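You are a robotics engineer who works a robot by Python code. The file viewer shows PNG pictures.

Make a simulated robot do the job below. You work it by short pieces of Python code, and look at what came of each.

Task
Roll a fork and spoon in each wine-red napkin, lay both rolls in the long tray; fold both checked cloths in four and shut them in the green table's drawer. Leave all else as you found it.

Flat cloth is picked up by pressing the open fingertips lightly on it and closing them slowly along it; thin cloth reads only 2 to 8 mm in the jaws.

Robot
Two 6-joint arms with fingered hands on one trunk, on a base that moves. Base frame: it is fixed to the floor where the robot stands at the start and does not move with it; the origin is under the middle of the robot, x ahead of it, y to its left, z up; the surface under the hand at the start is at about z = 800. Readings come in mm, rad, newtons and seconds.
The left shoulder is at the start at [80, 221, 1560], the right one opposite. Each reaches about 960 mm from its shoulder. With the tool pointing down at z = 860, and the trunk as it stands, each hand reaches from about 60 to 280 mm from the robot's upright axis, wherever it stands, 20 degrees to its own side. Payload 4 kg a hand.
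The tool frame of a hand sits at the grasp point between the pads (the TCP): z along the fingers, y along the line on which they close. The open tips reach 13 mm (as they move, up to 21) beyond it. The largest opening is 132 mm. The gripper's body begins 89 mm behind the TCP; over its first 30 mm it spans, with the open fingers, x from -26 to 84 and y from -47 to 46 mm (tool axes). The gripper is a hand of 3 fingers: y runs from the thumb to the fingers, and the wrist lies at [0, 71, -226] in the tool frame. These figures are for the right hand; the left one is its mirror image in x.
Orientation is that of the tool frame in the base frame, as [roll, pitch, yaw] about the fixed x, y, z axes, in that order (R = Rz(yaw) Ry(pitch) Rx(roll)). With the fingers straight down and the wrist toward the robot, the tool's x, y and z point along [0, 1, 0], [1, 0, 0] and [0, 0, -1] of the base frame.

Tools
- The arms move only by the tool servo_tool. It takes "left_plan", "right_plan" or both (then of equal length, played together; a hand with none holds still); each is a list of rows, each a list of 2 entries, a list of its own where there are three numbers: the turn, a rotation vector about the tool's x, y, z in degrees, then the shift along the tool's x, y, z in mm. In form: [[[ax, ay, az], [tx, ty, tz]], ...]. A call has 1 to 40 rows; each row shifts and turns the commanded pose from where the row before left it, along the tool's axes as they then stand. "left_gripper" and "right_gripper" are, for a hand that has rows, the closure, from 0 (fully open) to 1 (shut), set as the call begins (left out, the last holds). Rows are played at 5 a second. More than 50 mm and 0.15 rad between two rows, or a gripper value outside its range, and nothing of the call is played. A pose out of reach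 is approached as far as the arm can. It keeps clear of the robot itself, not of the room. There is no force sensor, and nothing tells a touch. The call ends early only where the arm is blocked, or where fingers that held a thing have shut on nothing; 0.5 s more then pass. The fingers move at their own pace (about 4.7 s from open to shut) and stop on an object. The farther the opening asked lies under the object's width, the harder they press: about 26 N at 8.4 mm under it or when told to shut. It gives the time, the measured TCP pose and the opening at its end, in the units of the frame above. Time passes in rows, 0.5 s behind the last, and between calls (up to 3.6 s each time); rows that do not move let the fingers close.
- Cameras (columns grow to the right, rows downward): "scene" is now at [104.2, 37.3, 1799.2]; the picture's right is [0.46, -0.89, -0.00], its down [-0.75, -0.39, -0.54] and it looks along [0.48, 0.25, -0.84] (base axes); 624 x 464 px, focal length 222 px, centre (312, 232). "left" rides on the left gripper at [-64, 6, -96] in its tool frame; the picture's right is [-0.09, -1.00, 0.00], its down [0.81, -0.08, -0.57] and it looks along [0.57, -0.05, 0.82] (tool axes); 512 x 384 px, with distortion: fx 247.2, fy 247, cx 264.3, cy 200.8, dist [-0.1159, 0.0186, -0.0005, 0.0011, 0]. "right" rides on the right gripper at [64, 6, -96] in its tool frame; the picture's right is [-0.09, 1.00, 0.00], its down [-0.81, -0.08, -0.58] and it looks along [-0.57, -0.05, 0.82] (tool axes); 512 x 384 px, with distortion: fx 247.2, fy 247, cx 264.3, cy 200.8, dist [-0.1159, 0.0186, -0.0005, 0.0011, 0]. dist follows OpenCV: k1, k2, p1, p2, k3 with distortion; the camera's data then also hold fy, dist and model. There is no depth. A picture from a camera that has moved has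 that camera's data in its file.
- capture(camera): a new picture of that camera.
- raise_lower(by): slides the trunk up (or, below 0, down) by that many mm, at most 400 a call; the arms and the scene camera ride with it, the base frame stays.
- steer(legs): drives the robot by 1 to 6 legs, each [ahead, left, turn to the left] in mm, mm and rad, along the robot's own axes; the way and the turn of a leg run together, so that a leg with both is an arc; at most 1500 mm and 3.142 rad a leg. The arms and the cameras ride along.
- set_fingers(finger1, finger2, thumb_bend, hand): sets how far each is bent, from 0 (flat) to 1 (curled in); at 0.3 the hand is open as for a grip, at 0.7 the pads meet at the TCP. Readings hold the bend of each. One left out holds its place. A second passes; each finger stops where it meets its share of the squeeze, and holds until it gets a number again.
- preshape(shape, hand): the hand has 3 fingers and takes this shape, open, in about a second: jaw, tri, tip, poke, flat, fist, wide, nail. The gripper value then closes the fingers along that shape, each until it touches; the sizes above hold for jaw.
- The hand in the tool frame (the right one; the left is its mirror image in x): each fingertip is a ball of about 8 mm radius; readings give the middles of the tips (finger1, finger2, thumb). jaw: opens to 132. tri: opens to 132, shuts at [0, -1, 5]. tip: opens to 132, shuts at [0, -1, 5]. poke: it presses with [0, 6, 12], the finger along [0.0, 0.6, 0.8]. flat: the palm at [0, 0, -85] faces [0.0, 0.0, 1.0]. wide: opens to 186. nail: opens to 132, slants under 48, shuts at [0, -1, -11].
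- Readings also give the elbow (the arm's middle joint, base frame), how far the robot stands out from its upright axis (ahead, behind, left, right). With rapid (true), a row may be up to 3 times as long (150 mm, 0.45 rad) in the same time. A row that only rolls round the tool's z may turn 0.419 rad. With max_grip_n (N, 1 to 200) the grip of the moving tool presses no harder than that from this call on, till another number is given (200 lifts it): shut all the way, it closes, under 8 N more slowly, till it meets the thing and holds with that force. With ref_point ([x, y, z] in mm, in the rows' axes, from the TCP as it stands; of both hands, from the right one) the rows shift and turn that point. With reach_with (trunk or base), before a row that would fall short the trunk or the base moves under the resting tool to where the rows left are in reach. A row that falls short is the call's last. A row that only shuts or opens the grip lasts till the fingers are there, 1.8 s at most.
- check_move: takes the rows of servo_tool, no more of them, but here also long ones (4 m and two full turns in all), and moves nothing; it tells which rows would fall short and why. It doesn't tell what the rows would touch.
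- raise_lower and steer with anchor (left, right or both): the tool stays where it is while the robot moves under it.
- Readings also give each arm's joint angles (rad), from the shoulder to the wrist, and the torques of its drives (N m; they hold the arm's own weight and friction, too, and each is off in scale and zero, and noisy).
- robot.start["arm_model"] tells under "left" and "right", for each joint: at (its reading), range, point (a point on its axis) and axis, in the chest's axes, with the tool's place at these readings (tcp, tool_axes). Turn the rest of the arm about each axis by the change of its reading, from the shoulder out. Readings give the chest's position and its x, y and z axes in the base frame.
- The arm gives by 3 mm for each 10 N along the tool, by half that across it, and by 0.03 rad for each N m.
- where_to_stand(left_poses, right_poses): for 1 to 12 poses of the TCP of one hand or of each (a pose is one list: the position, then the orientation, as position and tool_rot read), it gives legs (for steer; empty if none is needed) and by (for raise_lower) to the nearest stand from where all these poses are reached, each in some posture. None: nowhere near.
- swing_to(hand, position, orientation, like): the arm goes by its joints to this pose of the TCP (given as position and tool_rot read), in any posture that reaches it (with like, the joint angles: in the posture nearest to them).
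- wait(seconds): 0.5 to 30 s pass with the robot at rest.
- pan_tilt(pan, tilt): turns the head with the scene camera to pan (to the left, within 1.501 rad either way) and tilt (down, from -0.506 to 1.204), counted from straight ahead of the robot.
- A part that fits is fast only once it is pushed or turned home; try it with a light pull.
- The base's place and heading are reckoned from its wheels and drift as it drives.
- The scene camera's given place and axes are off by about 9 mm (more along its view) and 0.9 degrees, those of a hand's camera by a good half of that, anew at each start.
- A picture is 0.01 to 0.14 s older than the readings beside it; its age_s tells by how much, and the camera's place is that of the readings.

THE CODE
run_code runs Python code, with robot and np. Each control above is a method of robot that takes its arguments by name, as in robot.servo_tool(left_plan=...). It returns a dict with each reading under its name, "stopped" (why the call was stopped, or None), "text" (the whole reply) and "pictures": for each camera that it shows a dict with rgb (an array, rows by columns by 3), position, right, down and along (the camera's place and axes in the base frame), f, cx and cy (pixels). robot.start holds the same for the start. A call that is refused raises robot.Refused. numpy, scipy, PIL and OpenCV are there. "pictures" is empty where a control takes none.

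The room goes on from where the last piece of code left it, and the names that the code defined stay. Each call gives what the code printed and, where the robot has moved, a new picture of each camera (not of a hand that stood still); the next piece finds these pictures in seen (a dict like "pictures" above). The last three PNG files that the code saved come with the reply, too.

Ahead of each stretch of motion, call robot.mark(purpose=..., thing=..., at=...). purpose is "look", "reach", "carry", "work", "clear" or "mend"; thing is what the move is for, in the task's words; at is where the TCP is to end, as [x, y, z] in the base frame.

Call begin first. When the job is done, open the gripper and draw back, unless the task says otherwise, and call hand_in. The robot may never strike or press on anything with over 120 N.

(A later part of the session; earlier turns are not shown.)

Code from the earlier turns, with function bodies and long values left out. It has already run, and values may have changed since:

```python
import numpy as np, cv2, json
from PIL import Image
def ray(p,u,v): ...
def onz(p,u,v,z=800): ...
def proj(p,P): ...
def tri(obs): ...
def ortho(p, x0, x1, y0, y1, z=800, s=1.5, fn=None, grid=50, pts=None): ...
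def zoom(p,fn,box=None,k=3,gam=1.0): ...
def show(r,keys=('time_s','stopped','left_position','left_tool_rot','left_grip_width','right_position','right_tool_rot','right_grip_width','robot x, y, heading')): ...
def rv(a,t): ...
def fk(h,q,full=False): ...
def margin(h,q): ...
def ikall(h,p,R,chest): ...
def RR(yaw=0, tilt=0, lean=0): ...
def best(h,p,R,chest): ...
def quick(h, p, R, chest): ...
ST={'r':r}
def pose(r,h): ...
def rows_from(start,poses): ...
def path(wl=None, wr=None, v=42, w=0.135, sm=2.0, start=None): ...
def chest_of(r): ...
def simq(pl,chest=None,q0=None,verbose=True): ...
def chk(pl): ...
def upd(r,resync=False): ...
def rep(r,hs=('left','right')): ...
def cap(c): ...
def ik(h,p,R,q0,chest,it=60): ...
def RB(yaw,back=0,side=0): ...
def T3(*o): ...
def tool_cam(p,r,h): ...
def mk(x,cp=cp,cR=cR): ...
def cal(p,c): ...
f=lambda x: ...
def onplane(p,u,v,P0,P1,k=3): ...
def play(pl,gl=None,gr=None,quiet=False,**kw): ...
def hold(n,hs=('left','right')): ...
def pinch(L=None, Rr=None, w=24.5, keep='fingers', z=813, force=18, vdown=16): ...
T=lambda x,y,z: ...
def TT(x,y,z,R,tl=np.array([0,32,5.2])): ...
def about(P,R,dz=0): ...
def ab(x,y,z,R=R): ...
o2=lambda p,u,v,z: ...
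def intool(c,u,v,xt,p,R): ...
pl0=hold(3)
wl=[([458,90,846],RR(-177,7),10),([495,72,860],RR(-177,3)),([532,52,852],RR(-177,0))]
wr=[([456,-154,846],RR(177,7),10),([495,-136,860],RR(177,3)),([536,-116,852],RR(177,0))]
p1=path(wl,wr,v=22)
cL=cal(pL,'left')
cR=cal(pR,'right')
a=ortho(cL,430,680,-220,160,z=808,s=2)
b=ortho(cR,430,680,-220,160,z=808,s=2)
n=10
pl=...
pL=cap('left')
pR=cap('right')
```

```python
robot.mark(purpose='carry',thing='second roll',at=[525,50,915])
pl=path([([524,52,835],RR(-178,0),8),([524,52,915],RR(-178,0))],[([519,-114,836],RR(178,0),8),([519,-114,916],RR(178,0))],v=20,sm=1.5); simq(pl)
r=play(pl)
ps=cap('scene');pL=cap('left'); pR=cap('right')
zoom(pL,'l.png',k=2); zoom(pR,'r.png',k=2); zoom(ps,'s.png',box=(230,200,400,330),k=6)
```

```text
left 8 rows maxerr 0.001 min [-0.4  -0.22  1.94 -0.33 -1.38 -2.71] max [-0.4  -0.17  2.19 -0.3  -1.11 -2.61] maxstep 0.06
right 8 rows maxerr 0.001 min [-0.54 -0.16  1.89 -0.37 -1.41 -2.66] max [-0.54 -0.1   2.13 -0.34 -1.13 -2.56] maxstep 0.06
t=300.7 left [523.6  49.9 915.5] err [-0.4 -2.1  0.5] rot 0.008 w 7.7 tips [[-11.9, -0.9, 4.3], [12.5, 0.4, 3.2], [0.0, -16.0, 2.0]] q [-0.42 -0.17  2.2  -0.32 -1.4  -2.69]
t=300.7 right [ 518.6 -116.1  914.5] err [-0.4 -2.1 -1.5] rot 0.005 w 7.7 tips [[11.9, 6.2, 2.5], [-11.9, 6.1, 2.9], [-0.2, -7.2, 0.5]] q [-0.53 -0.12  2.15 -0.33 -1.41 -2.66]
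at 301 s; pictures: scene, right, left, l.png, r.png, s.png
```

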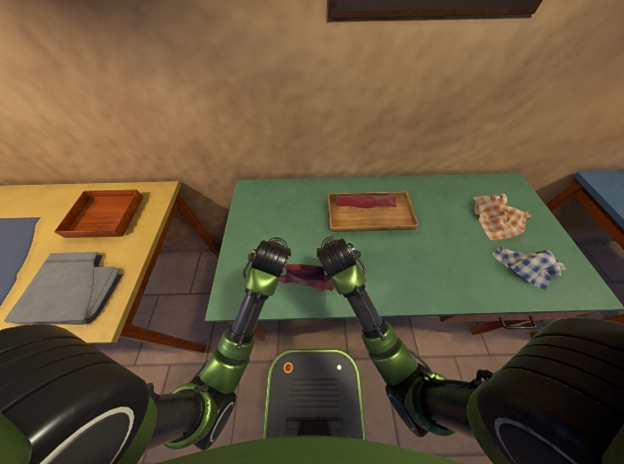

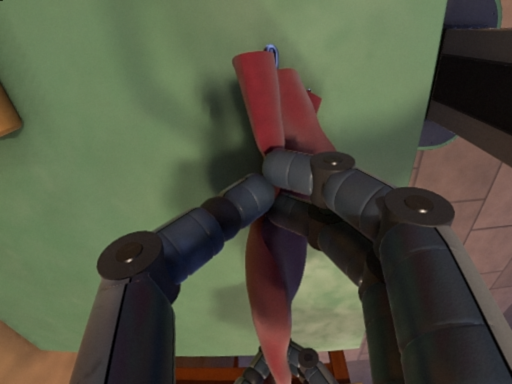

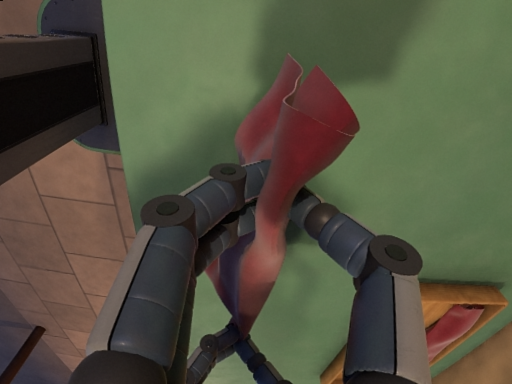

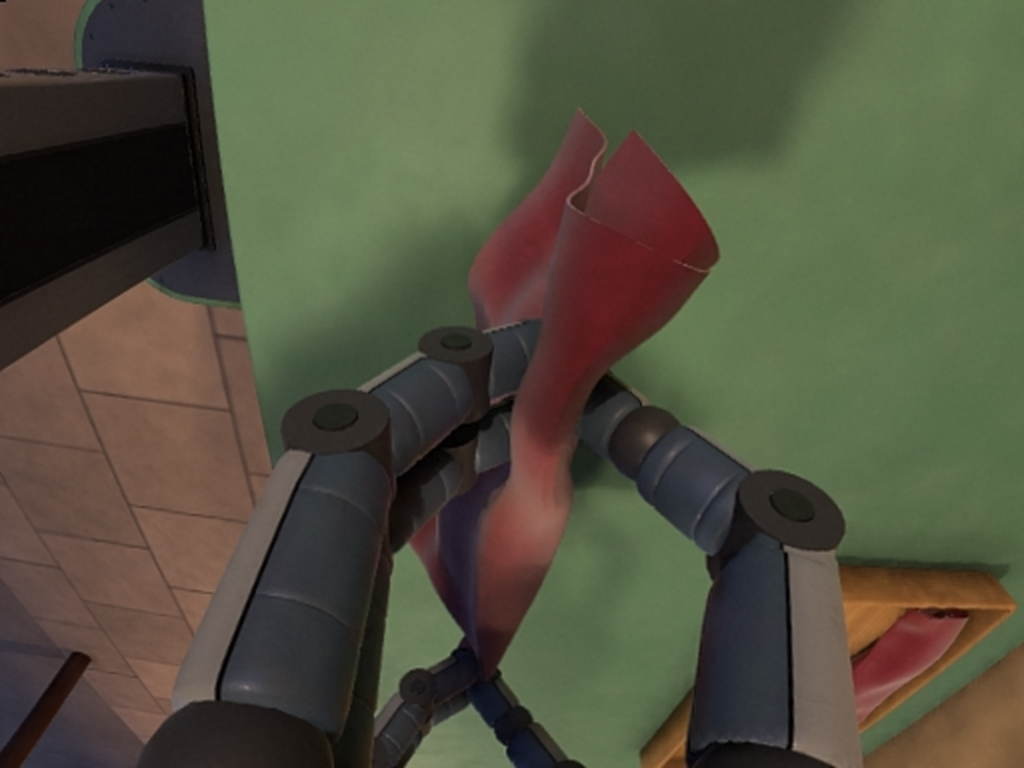

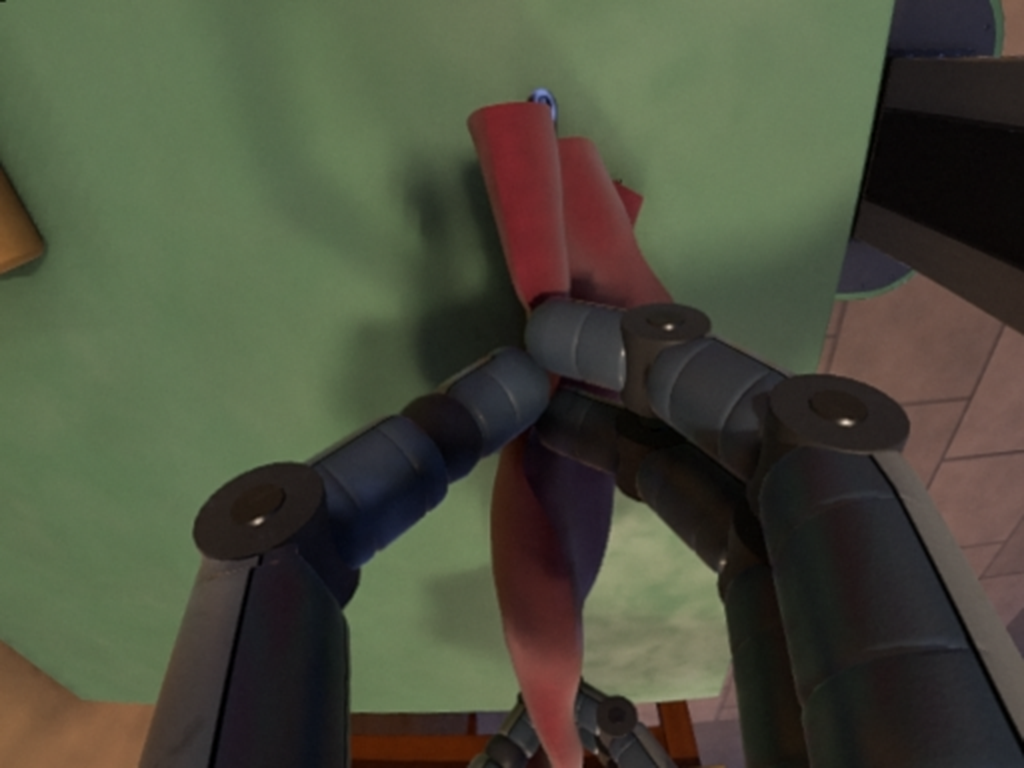

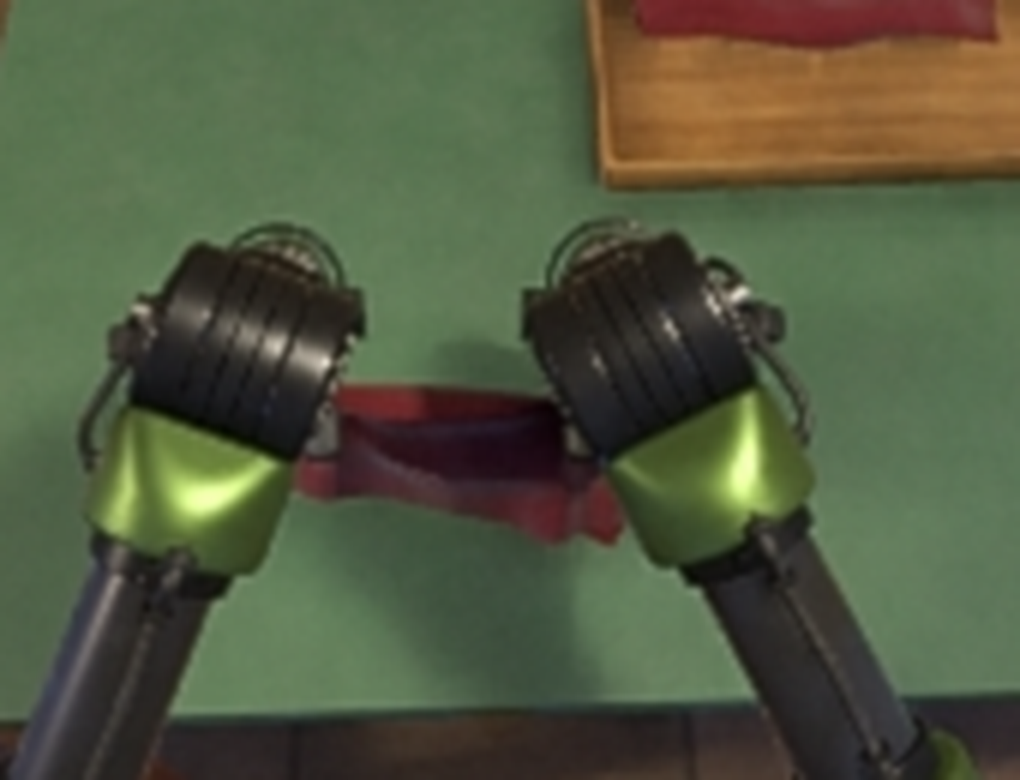

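```python
zoom(pR,'r.png',box=(200,20,370,200),k=6,gam=.7); zoom(pR,'r2.png',box=(200,190,370,384),k=5,gam=.6); zoom(pL,'l.png',box=(170,170,340,384),k=5,gam=.6)
cL=cal(pL,'left'); cR=cal(pR,'right')
for z in (803,820,840,860,880): print(z,o2(cR,542,92,z),o2(cR,500,108,z),o2(cR,640,195,z),o2(cR,575,140,z))
print({k:ST['r'][k] for k in ST['r'] if 'torque' in k})
```

```text
803 [ 509.85 -169.77  803.  ] [ 525.73 -166.47  803.  ] [ 475.44 -128.51  803.  ] [ 499.44 -151.86  803.  ]
820 [ 510.09 -170.44  820.  ] [ 524.65 -167.43  820.  ] [ 478.54 -132.63  820.  ] [ 500.54 -154.03  820.  ]
840 [ 510.37 -171.24  840.  ] [ 523.37 -168.55  840.  ] [ 482.2  -137.47  840.  ] [ 501.84 -156.59  840.  ]
860 [ 510.65 -172.04  860.  ] [ 522.09 -169.67  860.  ] [ 485.85 -142.31  860.  ] [ 503.14 -159.14  860.  ]
880 [ 510.92 -172.84  880.  ] [ 520.81 -170.79  880.  ] [ 489.5  -147.16  880.  ] [ 504.44 -161.69  880.  ]
{'left_joint torques': [-0.47, 8.32, 0.39, 7.15, -0.28, 0.32, 0.06], 'right_joint torques': [-1.23, 8.22, -0.18, 7.72, -0.18, 0.43, -0.04]}
at 301 s; pictures: r.png, r2.png, l.png
```

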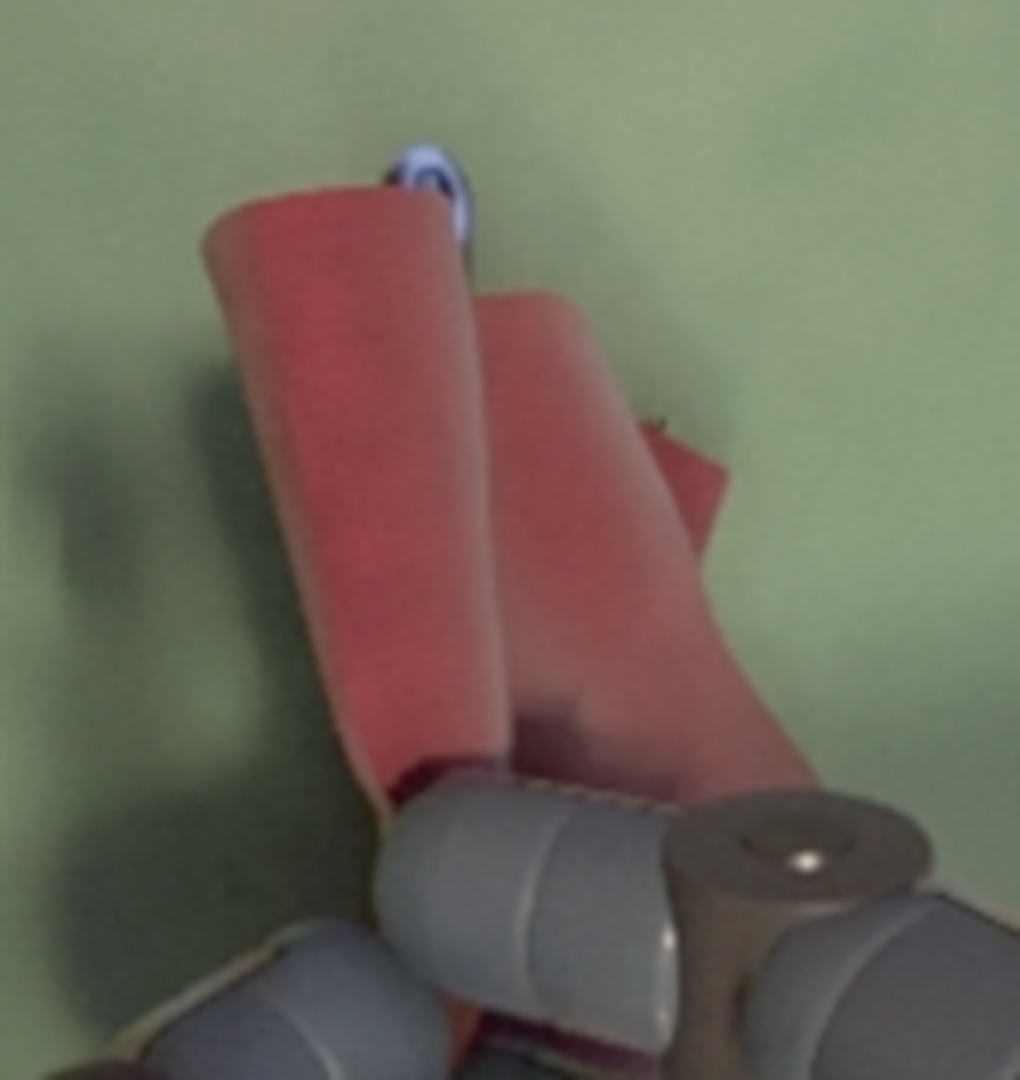

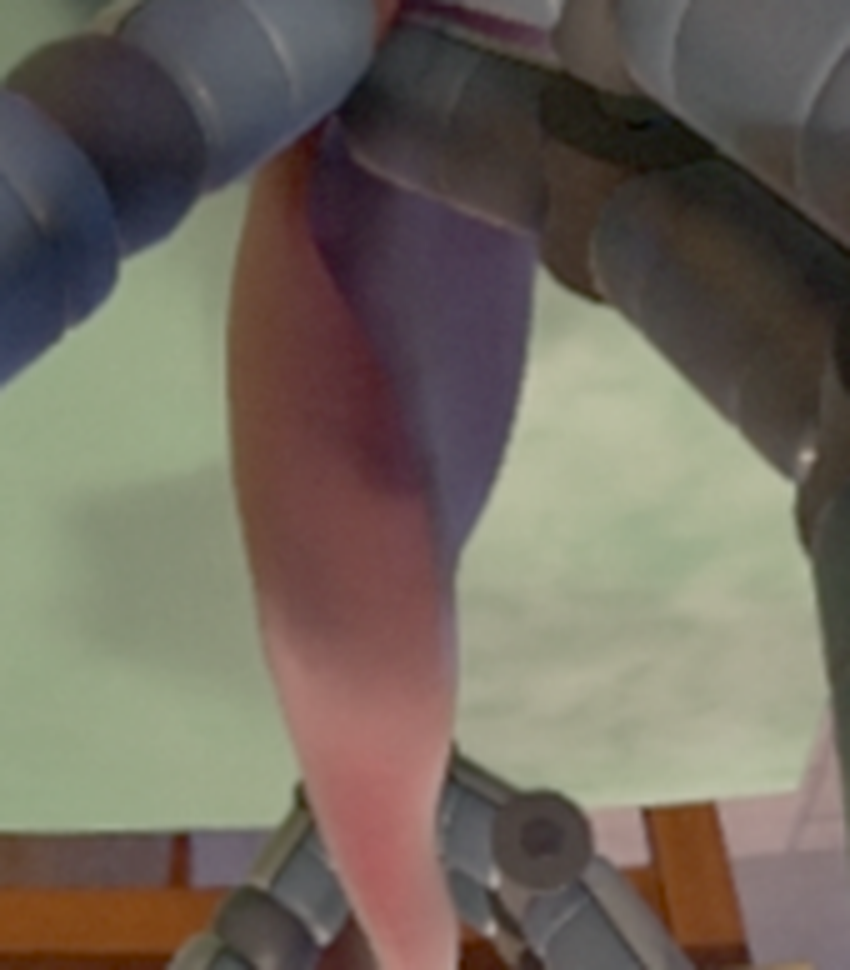

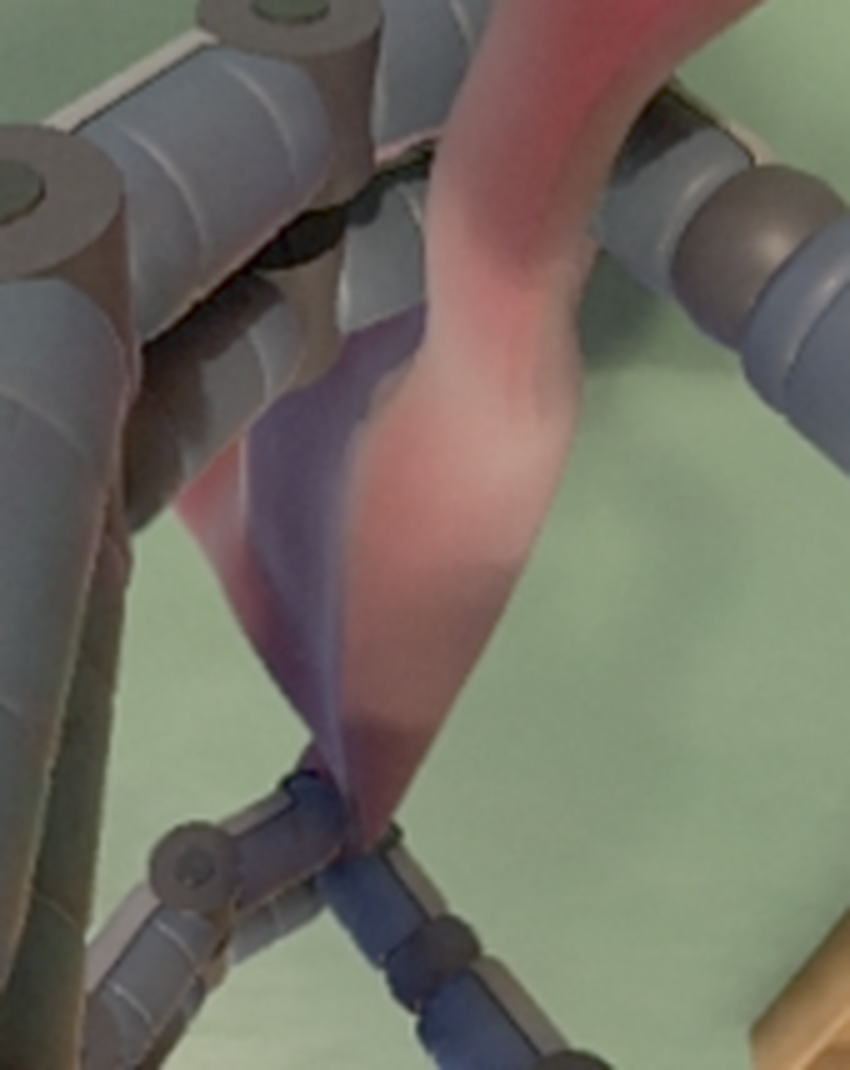

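```python
robot.mark(purpose='mend',thing='second roll: set it back on the table',at=[545,52,868])
pl=path([([528,52,900],RR(-178,0)),([546,52,868],RR(-178,0))],[([528,-114,902],RR(178,0)),([555,-114,872],RR(178,0))],v=10,sm=1.5); simq(pl)
r=play(pl)
ps=cap('scene');pL=cap('left'); pR=cap('right')
zoom(pL,'l.png',k=2,gam=.8); zoom(pR,'r.png',k=2,gam=.8); zoom(ps,'s.png',box=(230,200,400,330),k=6)
```

```text
left 8 rows maxerr 0.001 min [-0.4  -0.18  2.03 -0.3  -1.38 -2.71] max [-0.37 -0.15  2.18 -0.29 -1.24 -2.69] maxstep 0.03
right 8 rows maxerr 0.001 min [-0.54 -0.11  1.94 -0.34 -1.4  -2.66] max [-0.49 -0.06  2.12 -0.32 -1.27 -2.66] maxstep 0.03
t=303.0 left [545.7  49.8 868.6] err [-0.3 -2.2  0.6] rot 0.008 w 7.7 tips [[-11.9, -0.9, 4.3], [12.5, 0.4, 3.2], [0.0, -16.0, 2.0]] q [-0.39 -0.15  2.04 -0.32 -1.25 -2.68]
t=303.0 right [ 555.1 -115.9  871.2] err [ 0.1 -1.9 -0.8] rot 0.003 w 2.6 tips [[12.5, 3.5, 3.4], [-11.8, 6.1, 4.1], [0.4, -5.8, 2.1]] q [-0.48 -0.07  1.96 -0.31 -1.27 -2.66]
at 303 s; pictures: scene, right, left, l.png, r.png, s.png
```

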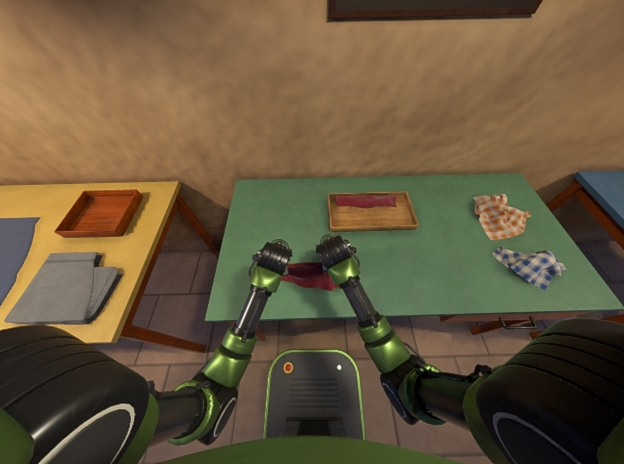

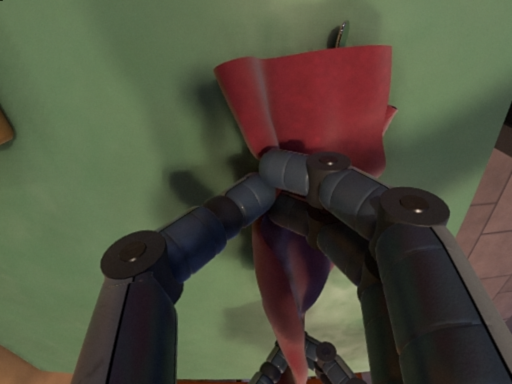

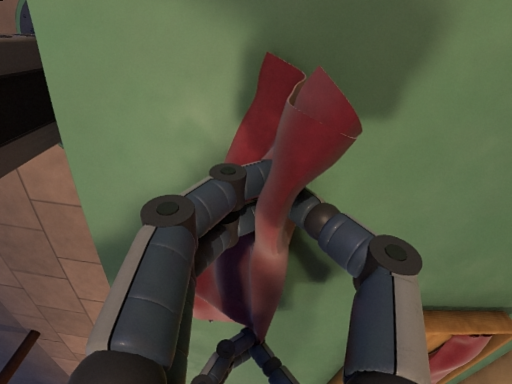

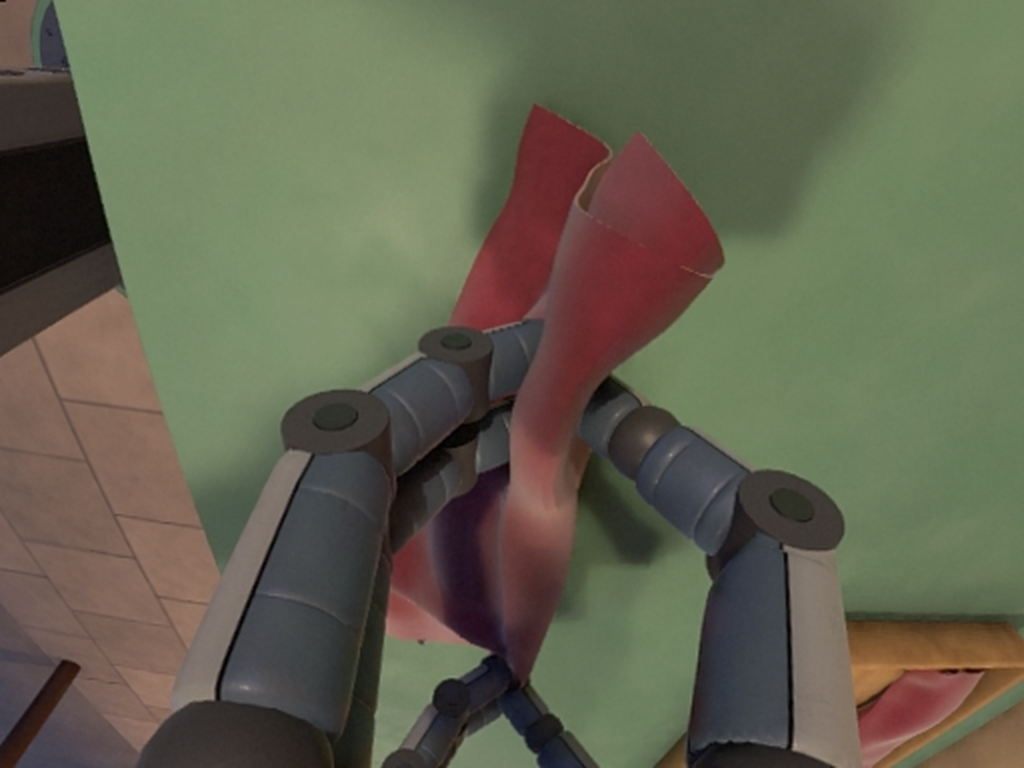

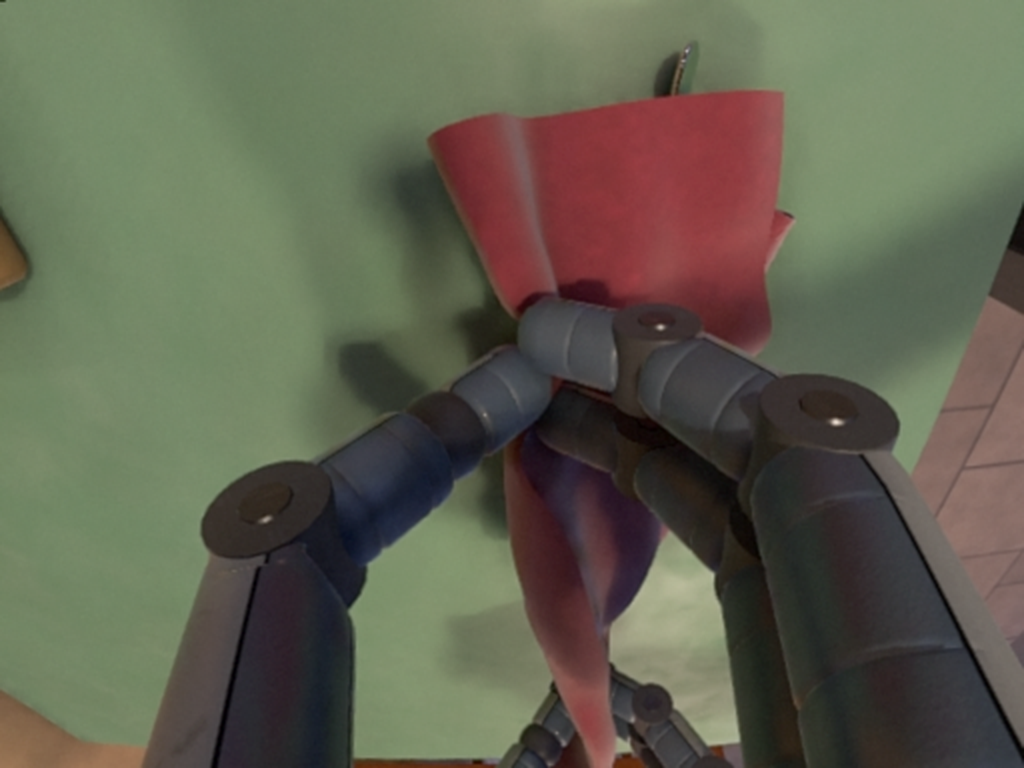

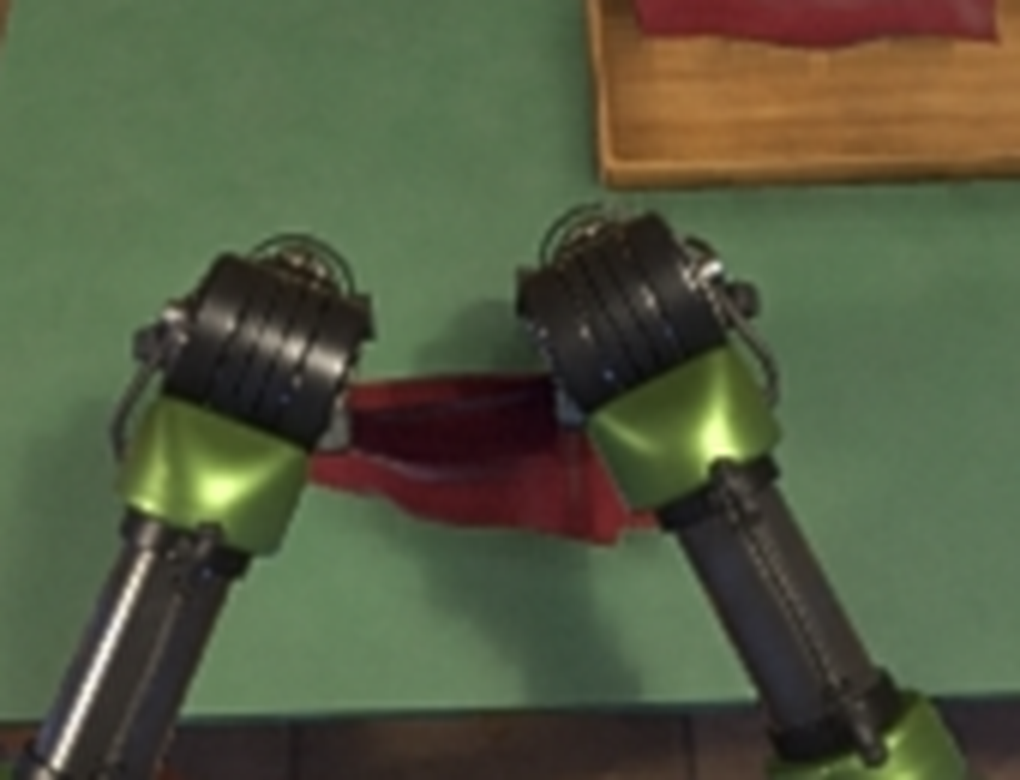

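```python
robot.mark(purpose='mend',thing='second roll: set it back on the table',at=[578,62,820])
pl=path([([566,59,842],RR(-178,0)),([580,62,820],RR(-178,0))],[([580,-107,846],RR(178,0)),([598,-104,824],RR(178,0))],v=10,sm=1.5); simq(pl)
r=play(pl)
pl0=hold(4)
p1=path([([580,64,850],RR(-178,0),10),([560,85,900],RR(-176,0))],[([598,-106,852],RR(178,0),10),([560,-150,900],RR(176,0))],v=22)
pl={h:pl0[h]+p1[h] for h in p1}; simq(pl)
r=play(pl,gl=.72,gr=.72)
ps=cap('scene');pL=cap('left'); pR=cap('right')
cL=cal(pL,'left'); cR=cal(pR,'right')
a=ortho(cL,430,680,-220,160,z=805,s=2); b=ortho(cR,430,680,-220,160,z=805,s=2)
Image.fromarray(np.vstack([a,b])).save('o.png')
zoom(pL,'l.png',k=2,gam=.8); zoom(pR,'r.png',k=2,gam=.8)
```

```text
left 9 rows maxerr 0.001 min [-0.36 -0.15  1.83 -0.29 -1.24 -2.72] max [-0.3  -0.1   2.02 -0.27 -1.09 -2.69] maxstep 0.03
right 9 rows maxerr 0.001 min [-0.49 -0.05  1.7  -0.32 -1.26 -2.66] max [-0.47  0.04  1.93 -0.32 -1.12 -2.63] maxstep 0.03
t=305.3 left [579.7  60.5 821.8] err [-0.3 -1.5  1.8] rot 0.008 w 7.5 tips [[-11.4, -0.2, 4.3], [12.5, 0.4, 3.2], [0.0, -16.0, 2.0]] q [-0.32 -0.1   1.85 -0.29 -1.1  -2.7 ]
t=305.3 right [ 597.7 -106.   823.1] err [-0.3 -2.  -0.9] rot 0.005 w 2.6 tips [[12.5, 4.4, 1.9], [-11.8, 6.1, 4.1], [0.4, -5.8, 2.1]] q [-0.46  0.03  1.71 -0.32 -1.12 -2.63]
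left 13 rows maxerr 0.001 min [-0.3  -0.13  1.83 -0.27 -1.32 -2.79] max [-0.26 -0.09  2.1  -0.24 -1.09 -2.72] maxstep 0.05
right 13 rows maxerr 0.001 min [-0.47 -0.06  1.7  -0.32 -1.33 -2.74] max [-0.4   0.04  2.03 -0.28 -1.12 -2.63] maxstep 0.07
t=309.0 left [559.1  83.  899.9] err [-0.9 -2.  -0.1] rot 0.006 w 36.7 tips [[-11.8, 27.7, 5.8], [12.0, 26.3, 6.0], [-0.3, -28.8, 4.7]] q [-0.28 -0.13  2.11 -0.26 -1.32 -2.78]
t=309.0 right [ 559.9 -152.2  898.2] err [-0.1 -2.2 -1.8] rot 0.008 w 37.6 tips [[12.3, 26.2, 5.4], [-12.3, 27.0, 5.2], [-0.1, -28.0, 3.9]] q [-0.39 -0.07  2.05 -0.26 -1.32 -2.75]
at 309 s; pictures: scene, right, left, o.png, l.png, r.png
```

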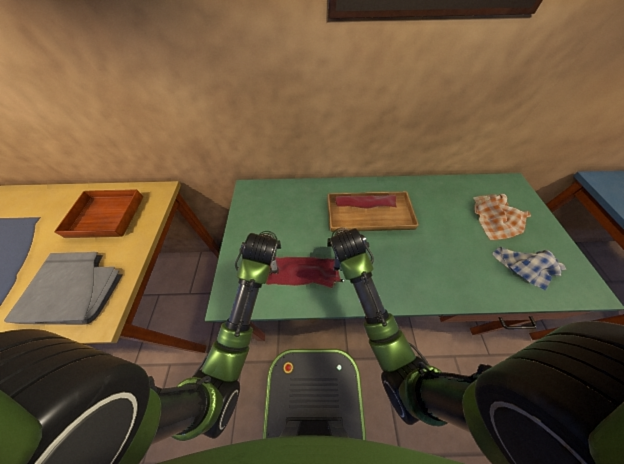

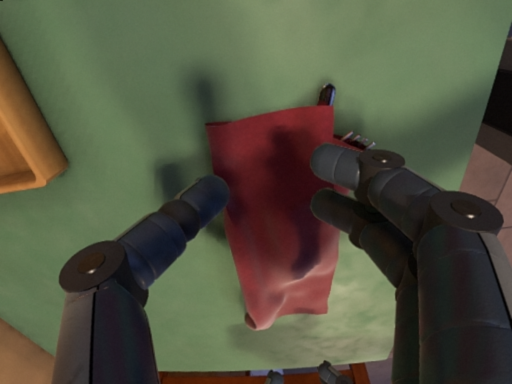

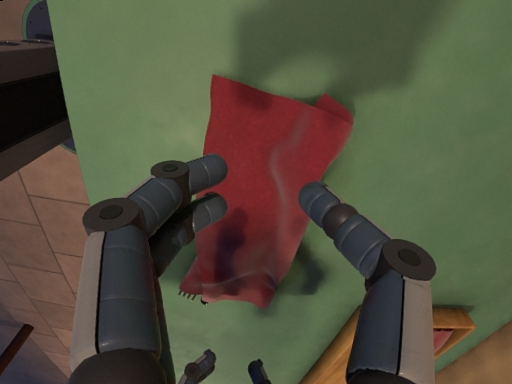

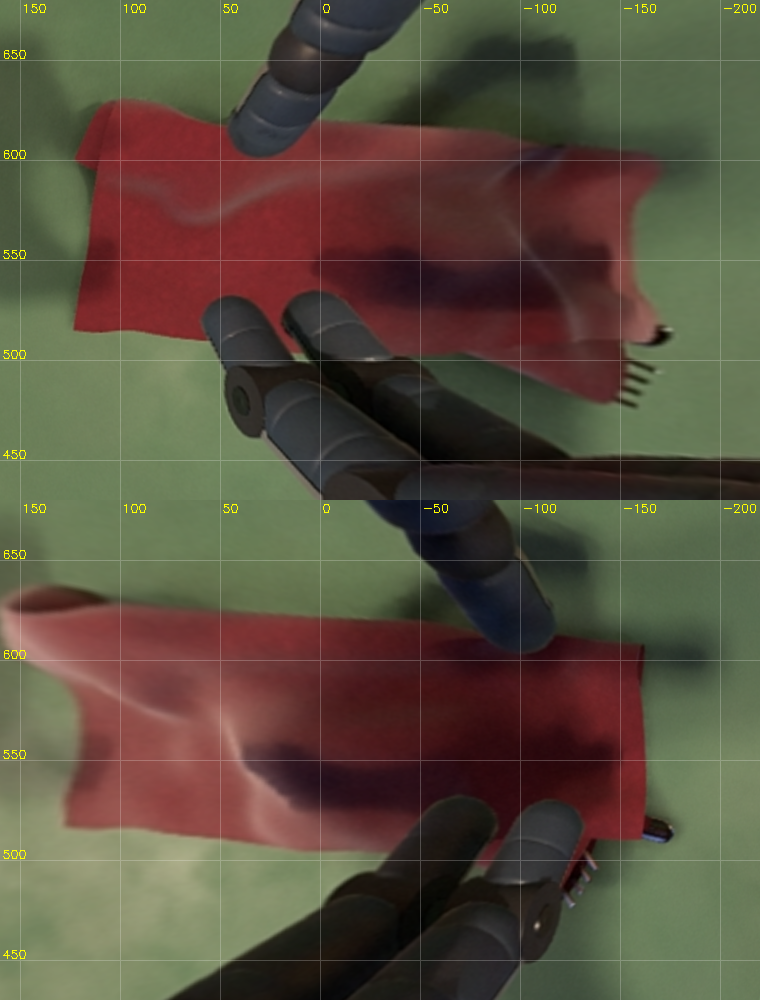

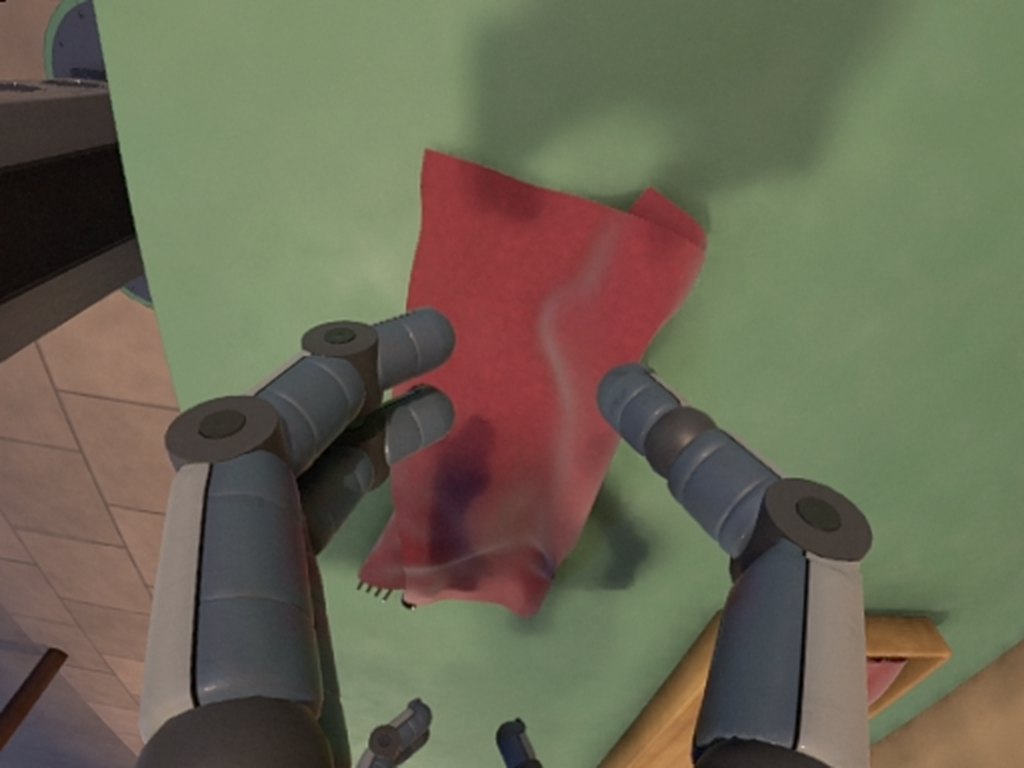

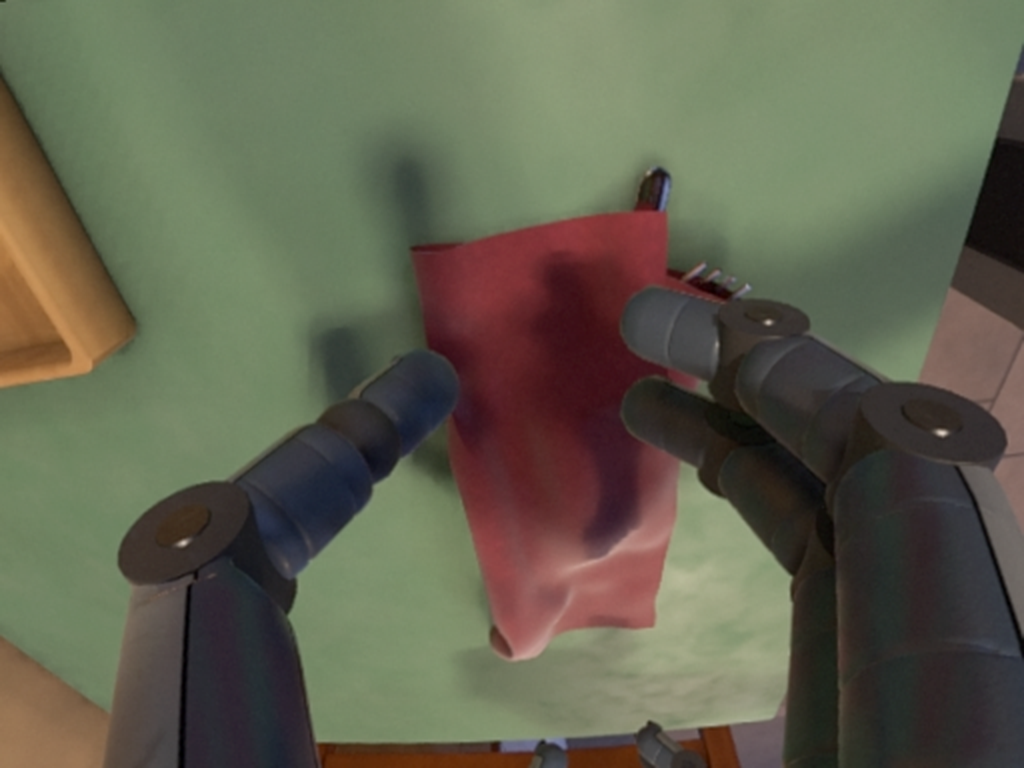

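```python
robot.mark(purpose='mend',thing='second roll: loose outer layer',at=[565,-150,813])
r=play(path(None,[([565,-149,850],RR(180))],v=25,sm=1),quiet=True)
pR=cap('right'); cR=cal(pR,'right'); ortho(cR,450,650,-220,-20,z=804,s=4,fn='o.png',grid=25); zoom(pR,'r.png',k=2,gam=.8); rep(r,['right'])
```

```text
t=310.4 right [ 564.7 -151.2  848. ] err [-0.3 -2.2 -2. ] rot 0.004 w 37.6 tips [[12.3, 26.2, 5.4], [-12.3, 27.0, 5.2], [-0.1, -28.0, 3.9]] q [-0.37 -0.09  1.92 -0.23 -1.16 -2.79]
at 310 s; pictures: scene, right, o.png, r.png
```

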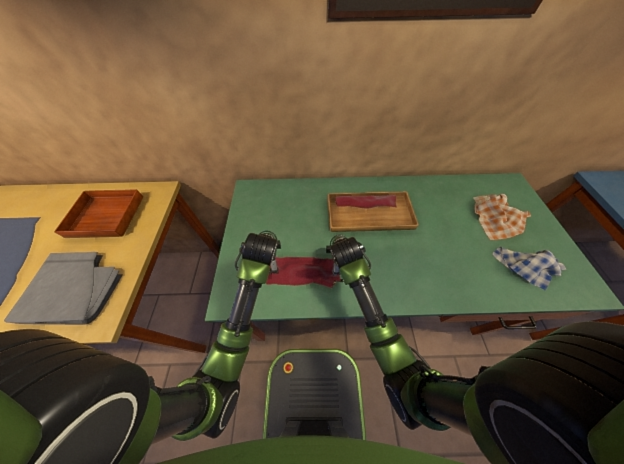

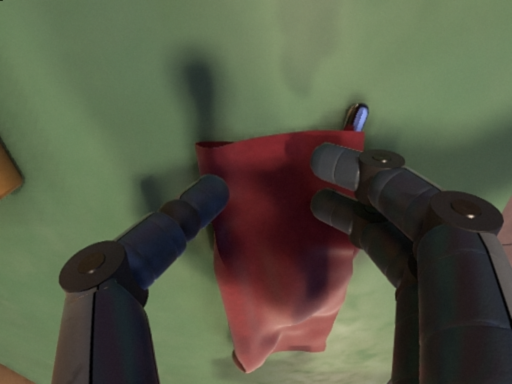

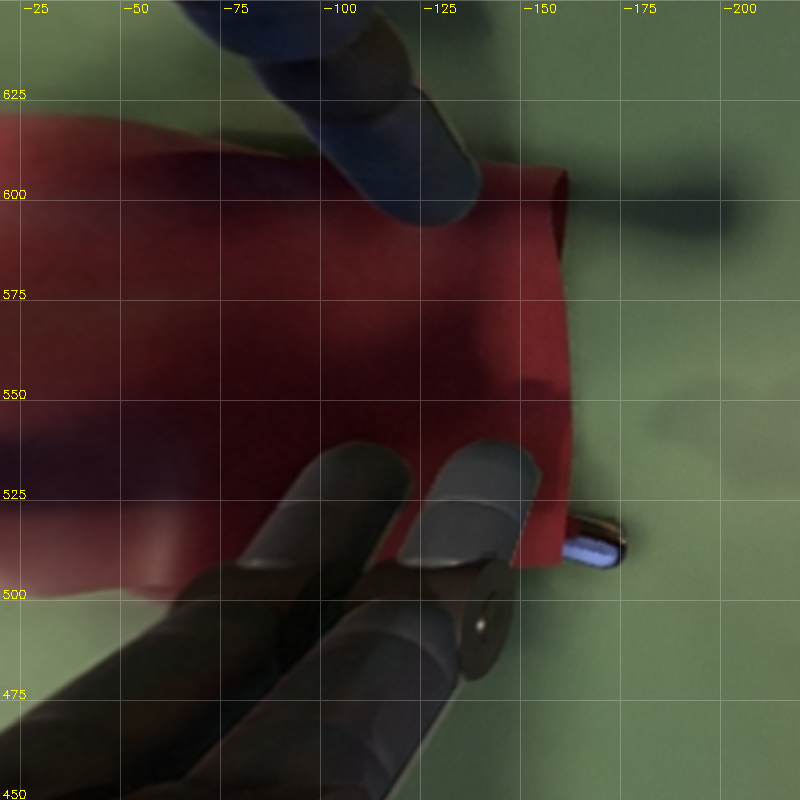

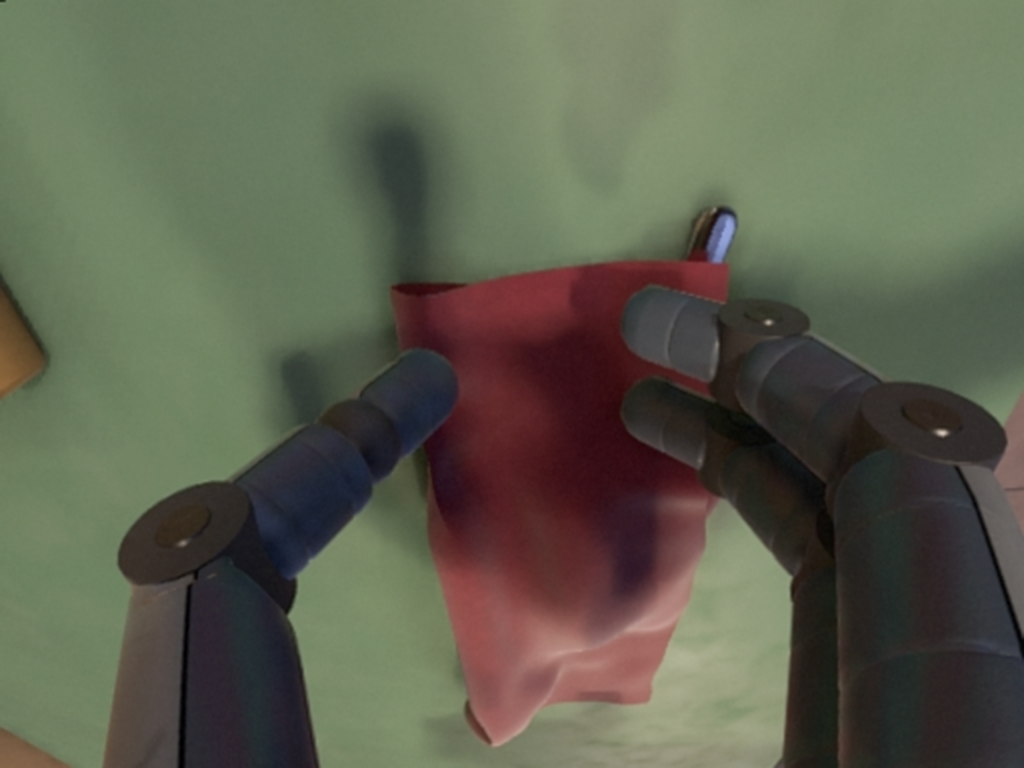

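```python
r=pinch(Rr=(568,-149,RR(180)),w=37,keep='fingers',z=813.8,force=18)
pR=cap('right'); zoom(pR,'r.png',box=(180,70,400,260),k=5,gam=.7)
```

```text
t=311.6 right [ 568.4 -150.9  815. ] err [ 0.4 -1.9  1.2] rot 0.006 w 38.1 tips [[12.3, 26.2, 5.4], [-12.3, 27.0, 5.2], [-0.1, -28.0, 3.9]] q [-0.37 -0.09  1.82 -0.23 -1.06 -2.77]
t=313.7 right [ 548.7 -151.   815.8] err [ 0.2 -2.   2. ] rot 0.006 w 0.0 tips [[11.5, 6.0, 5.8], [-11.9, 6.4, 5.8], [-0.3, -12.5, 4.1]] q [-0.39 -0.14  1.87 -0.25 -1.07 -2.75]
at 314 s; pictures: scene, right, r.png
```

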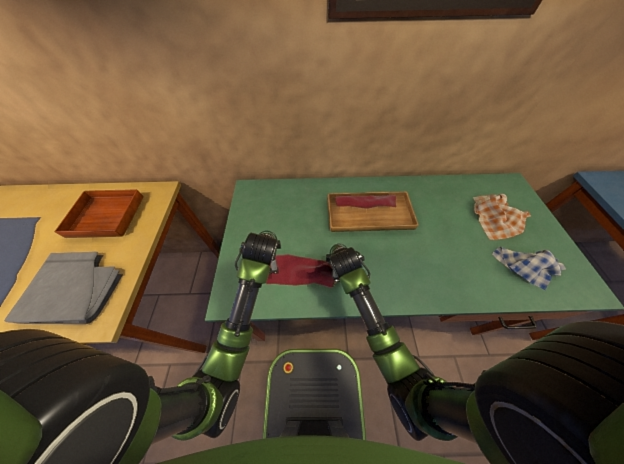

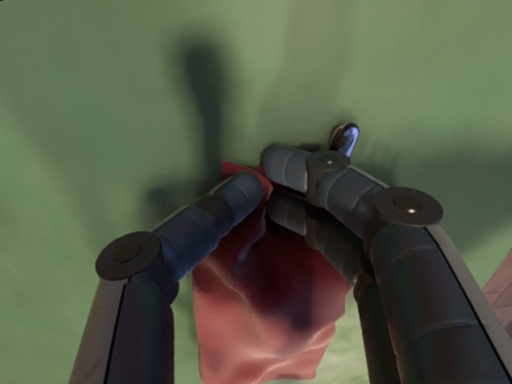

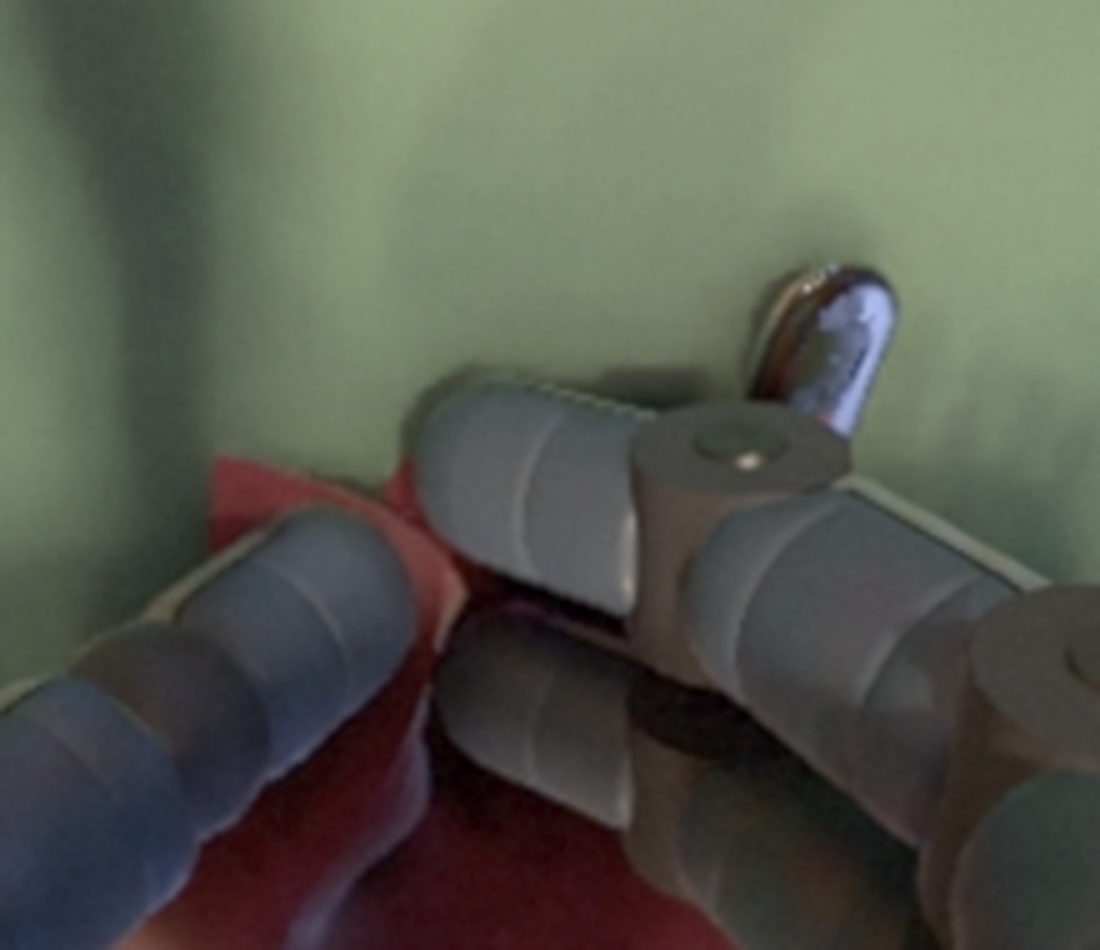

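```python
ps=cap('scene');pL=cap('left'); pR=cap('right')
zoom(pL,'l.png',box=(150,60,380,330),k=4,gam=.7); zoom(pR,'r.png',box=(160,150,400,384),k=4,gam=.6); zoom(ps,'s.png',box=(250,235,370,305),k=9,gam=.7)
```

```text
at 314 s; pictures: l.png, r.png, s.png
```

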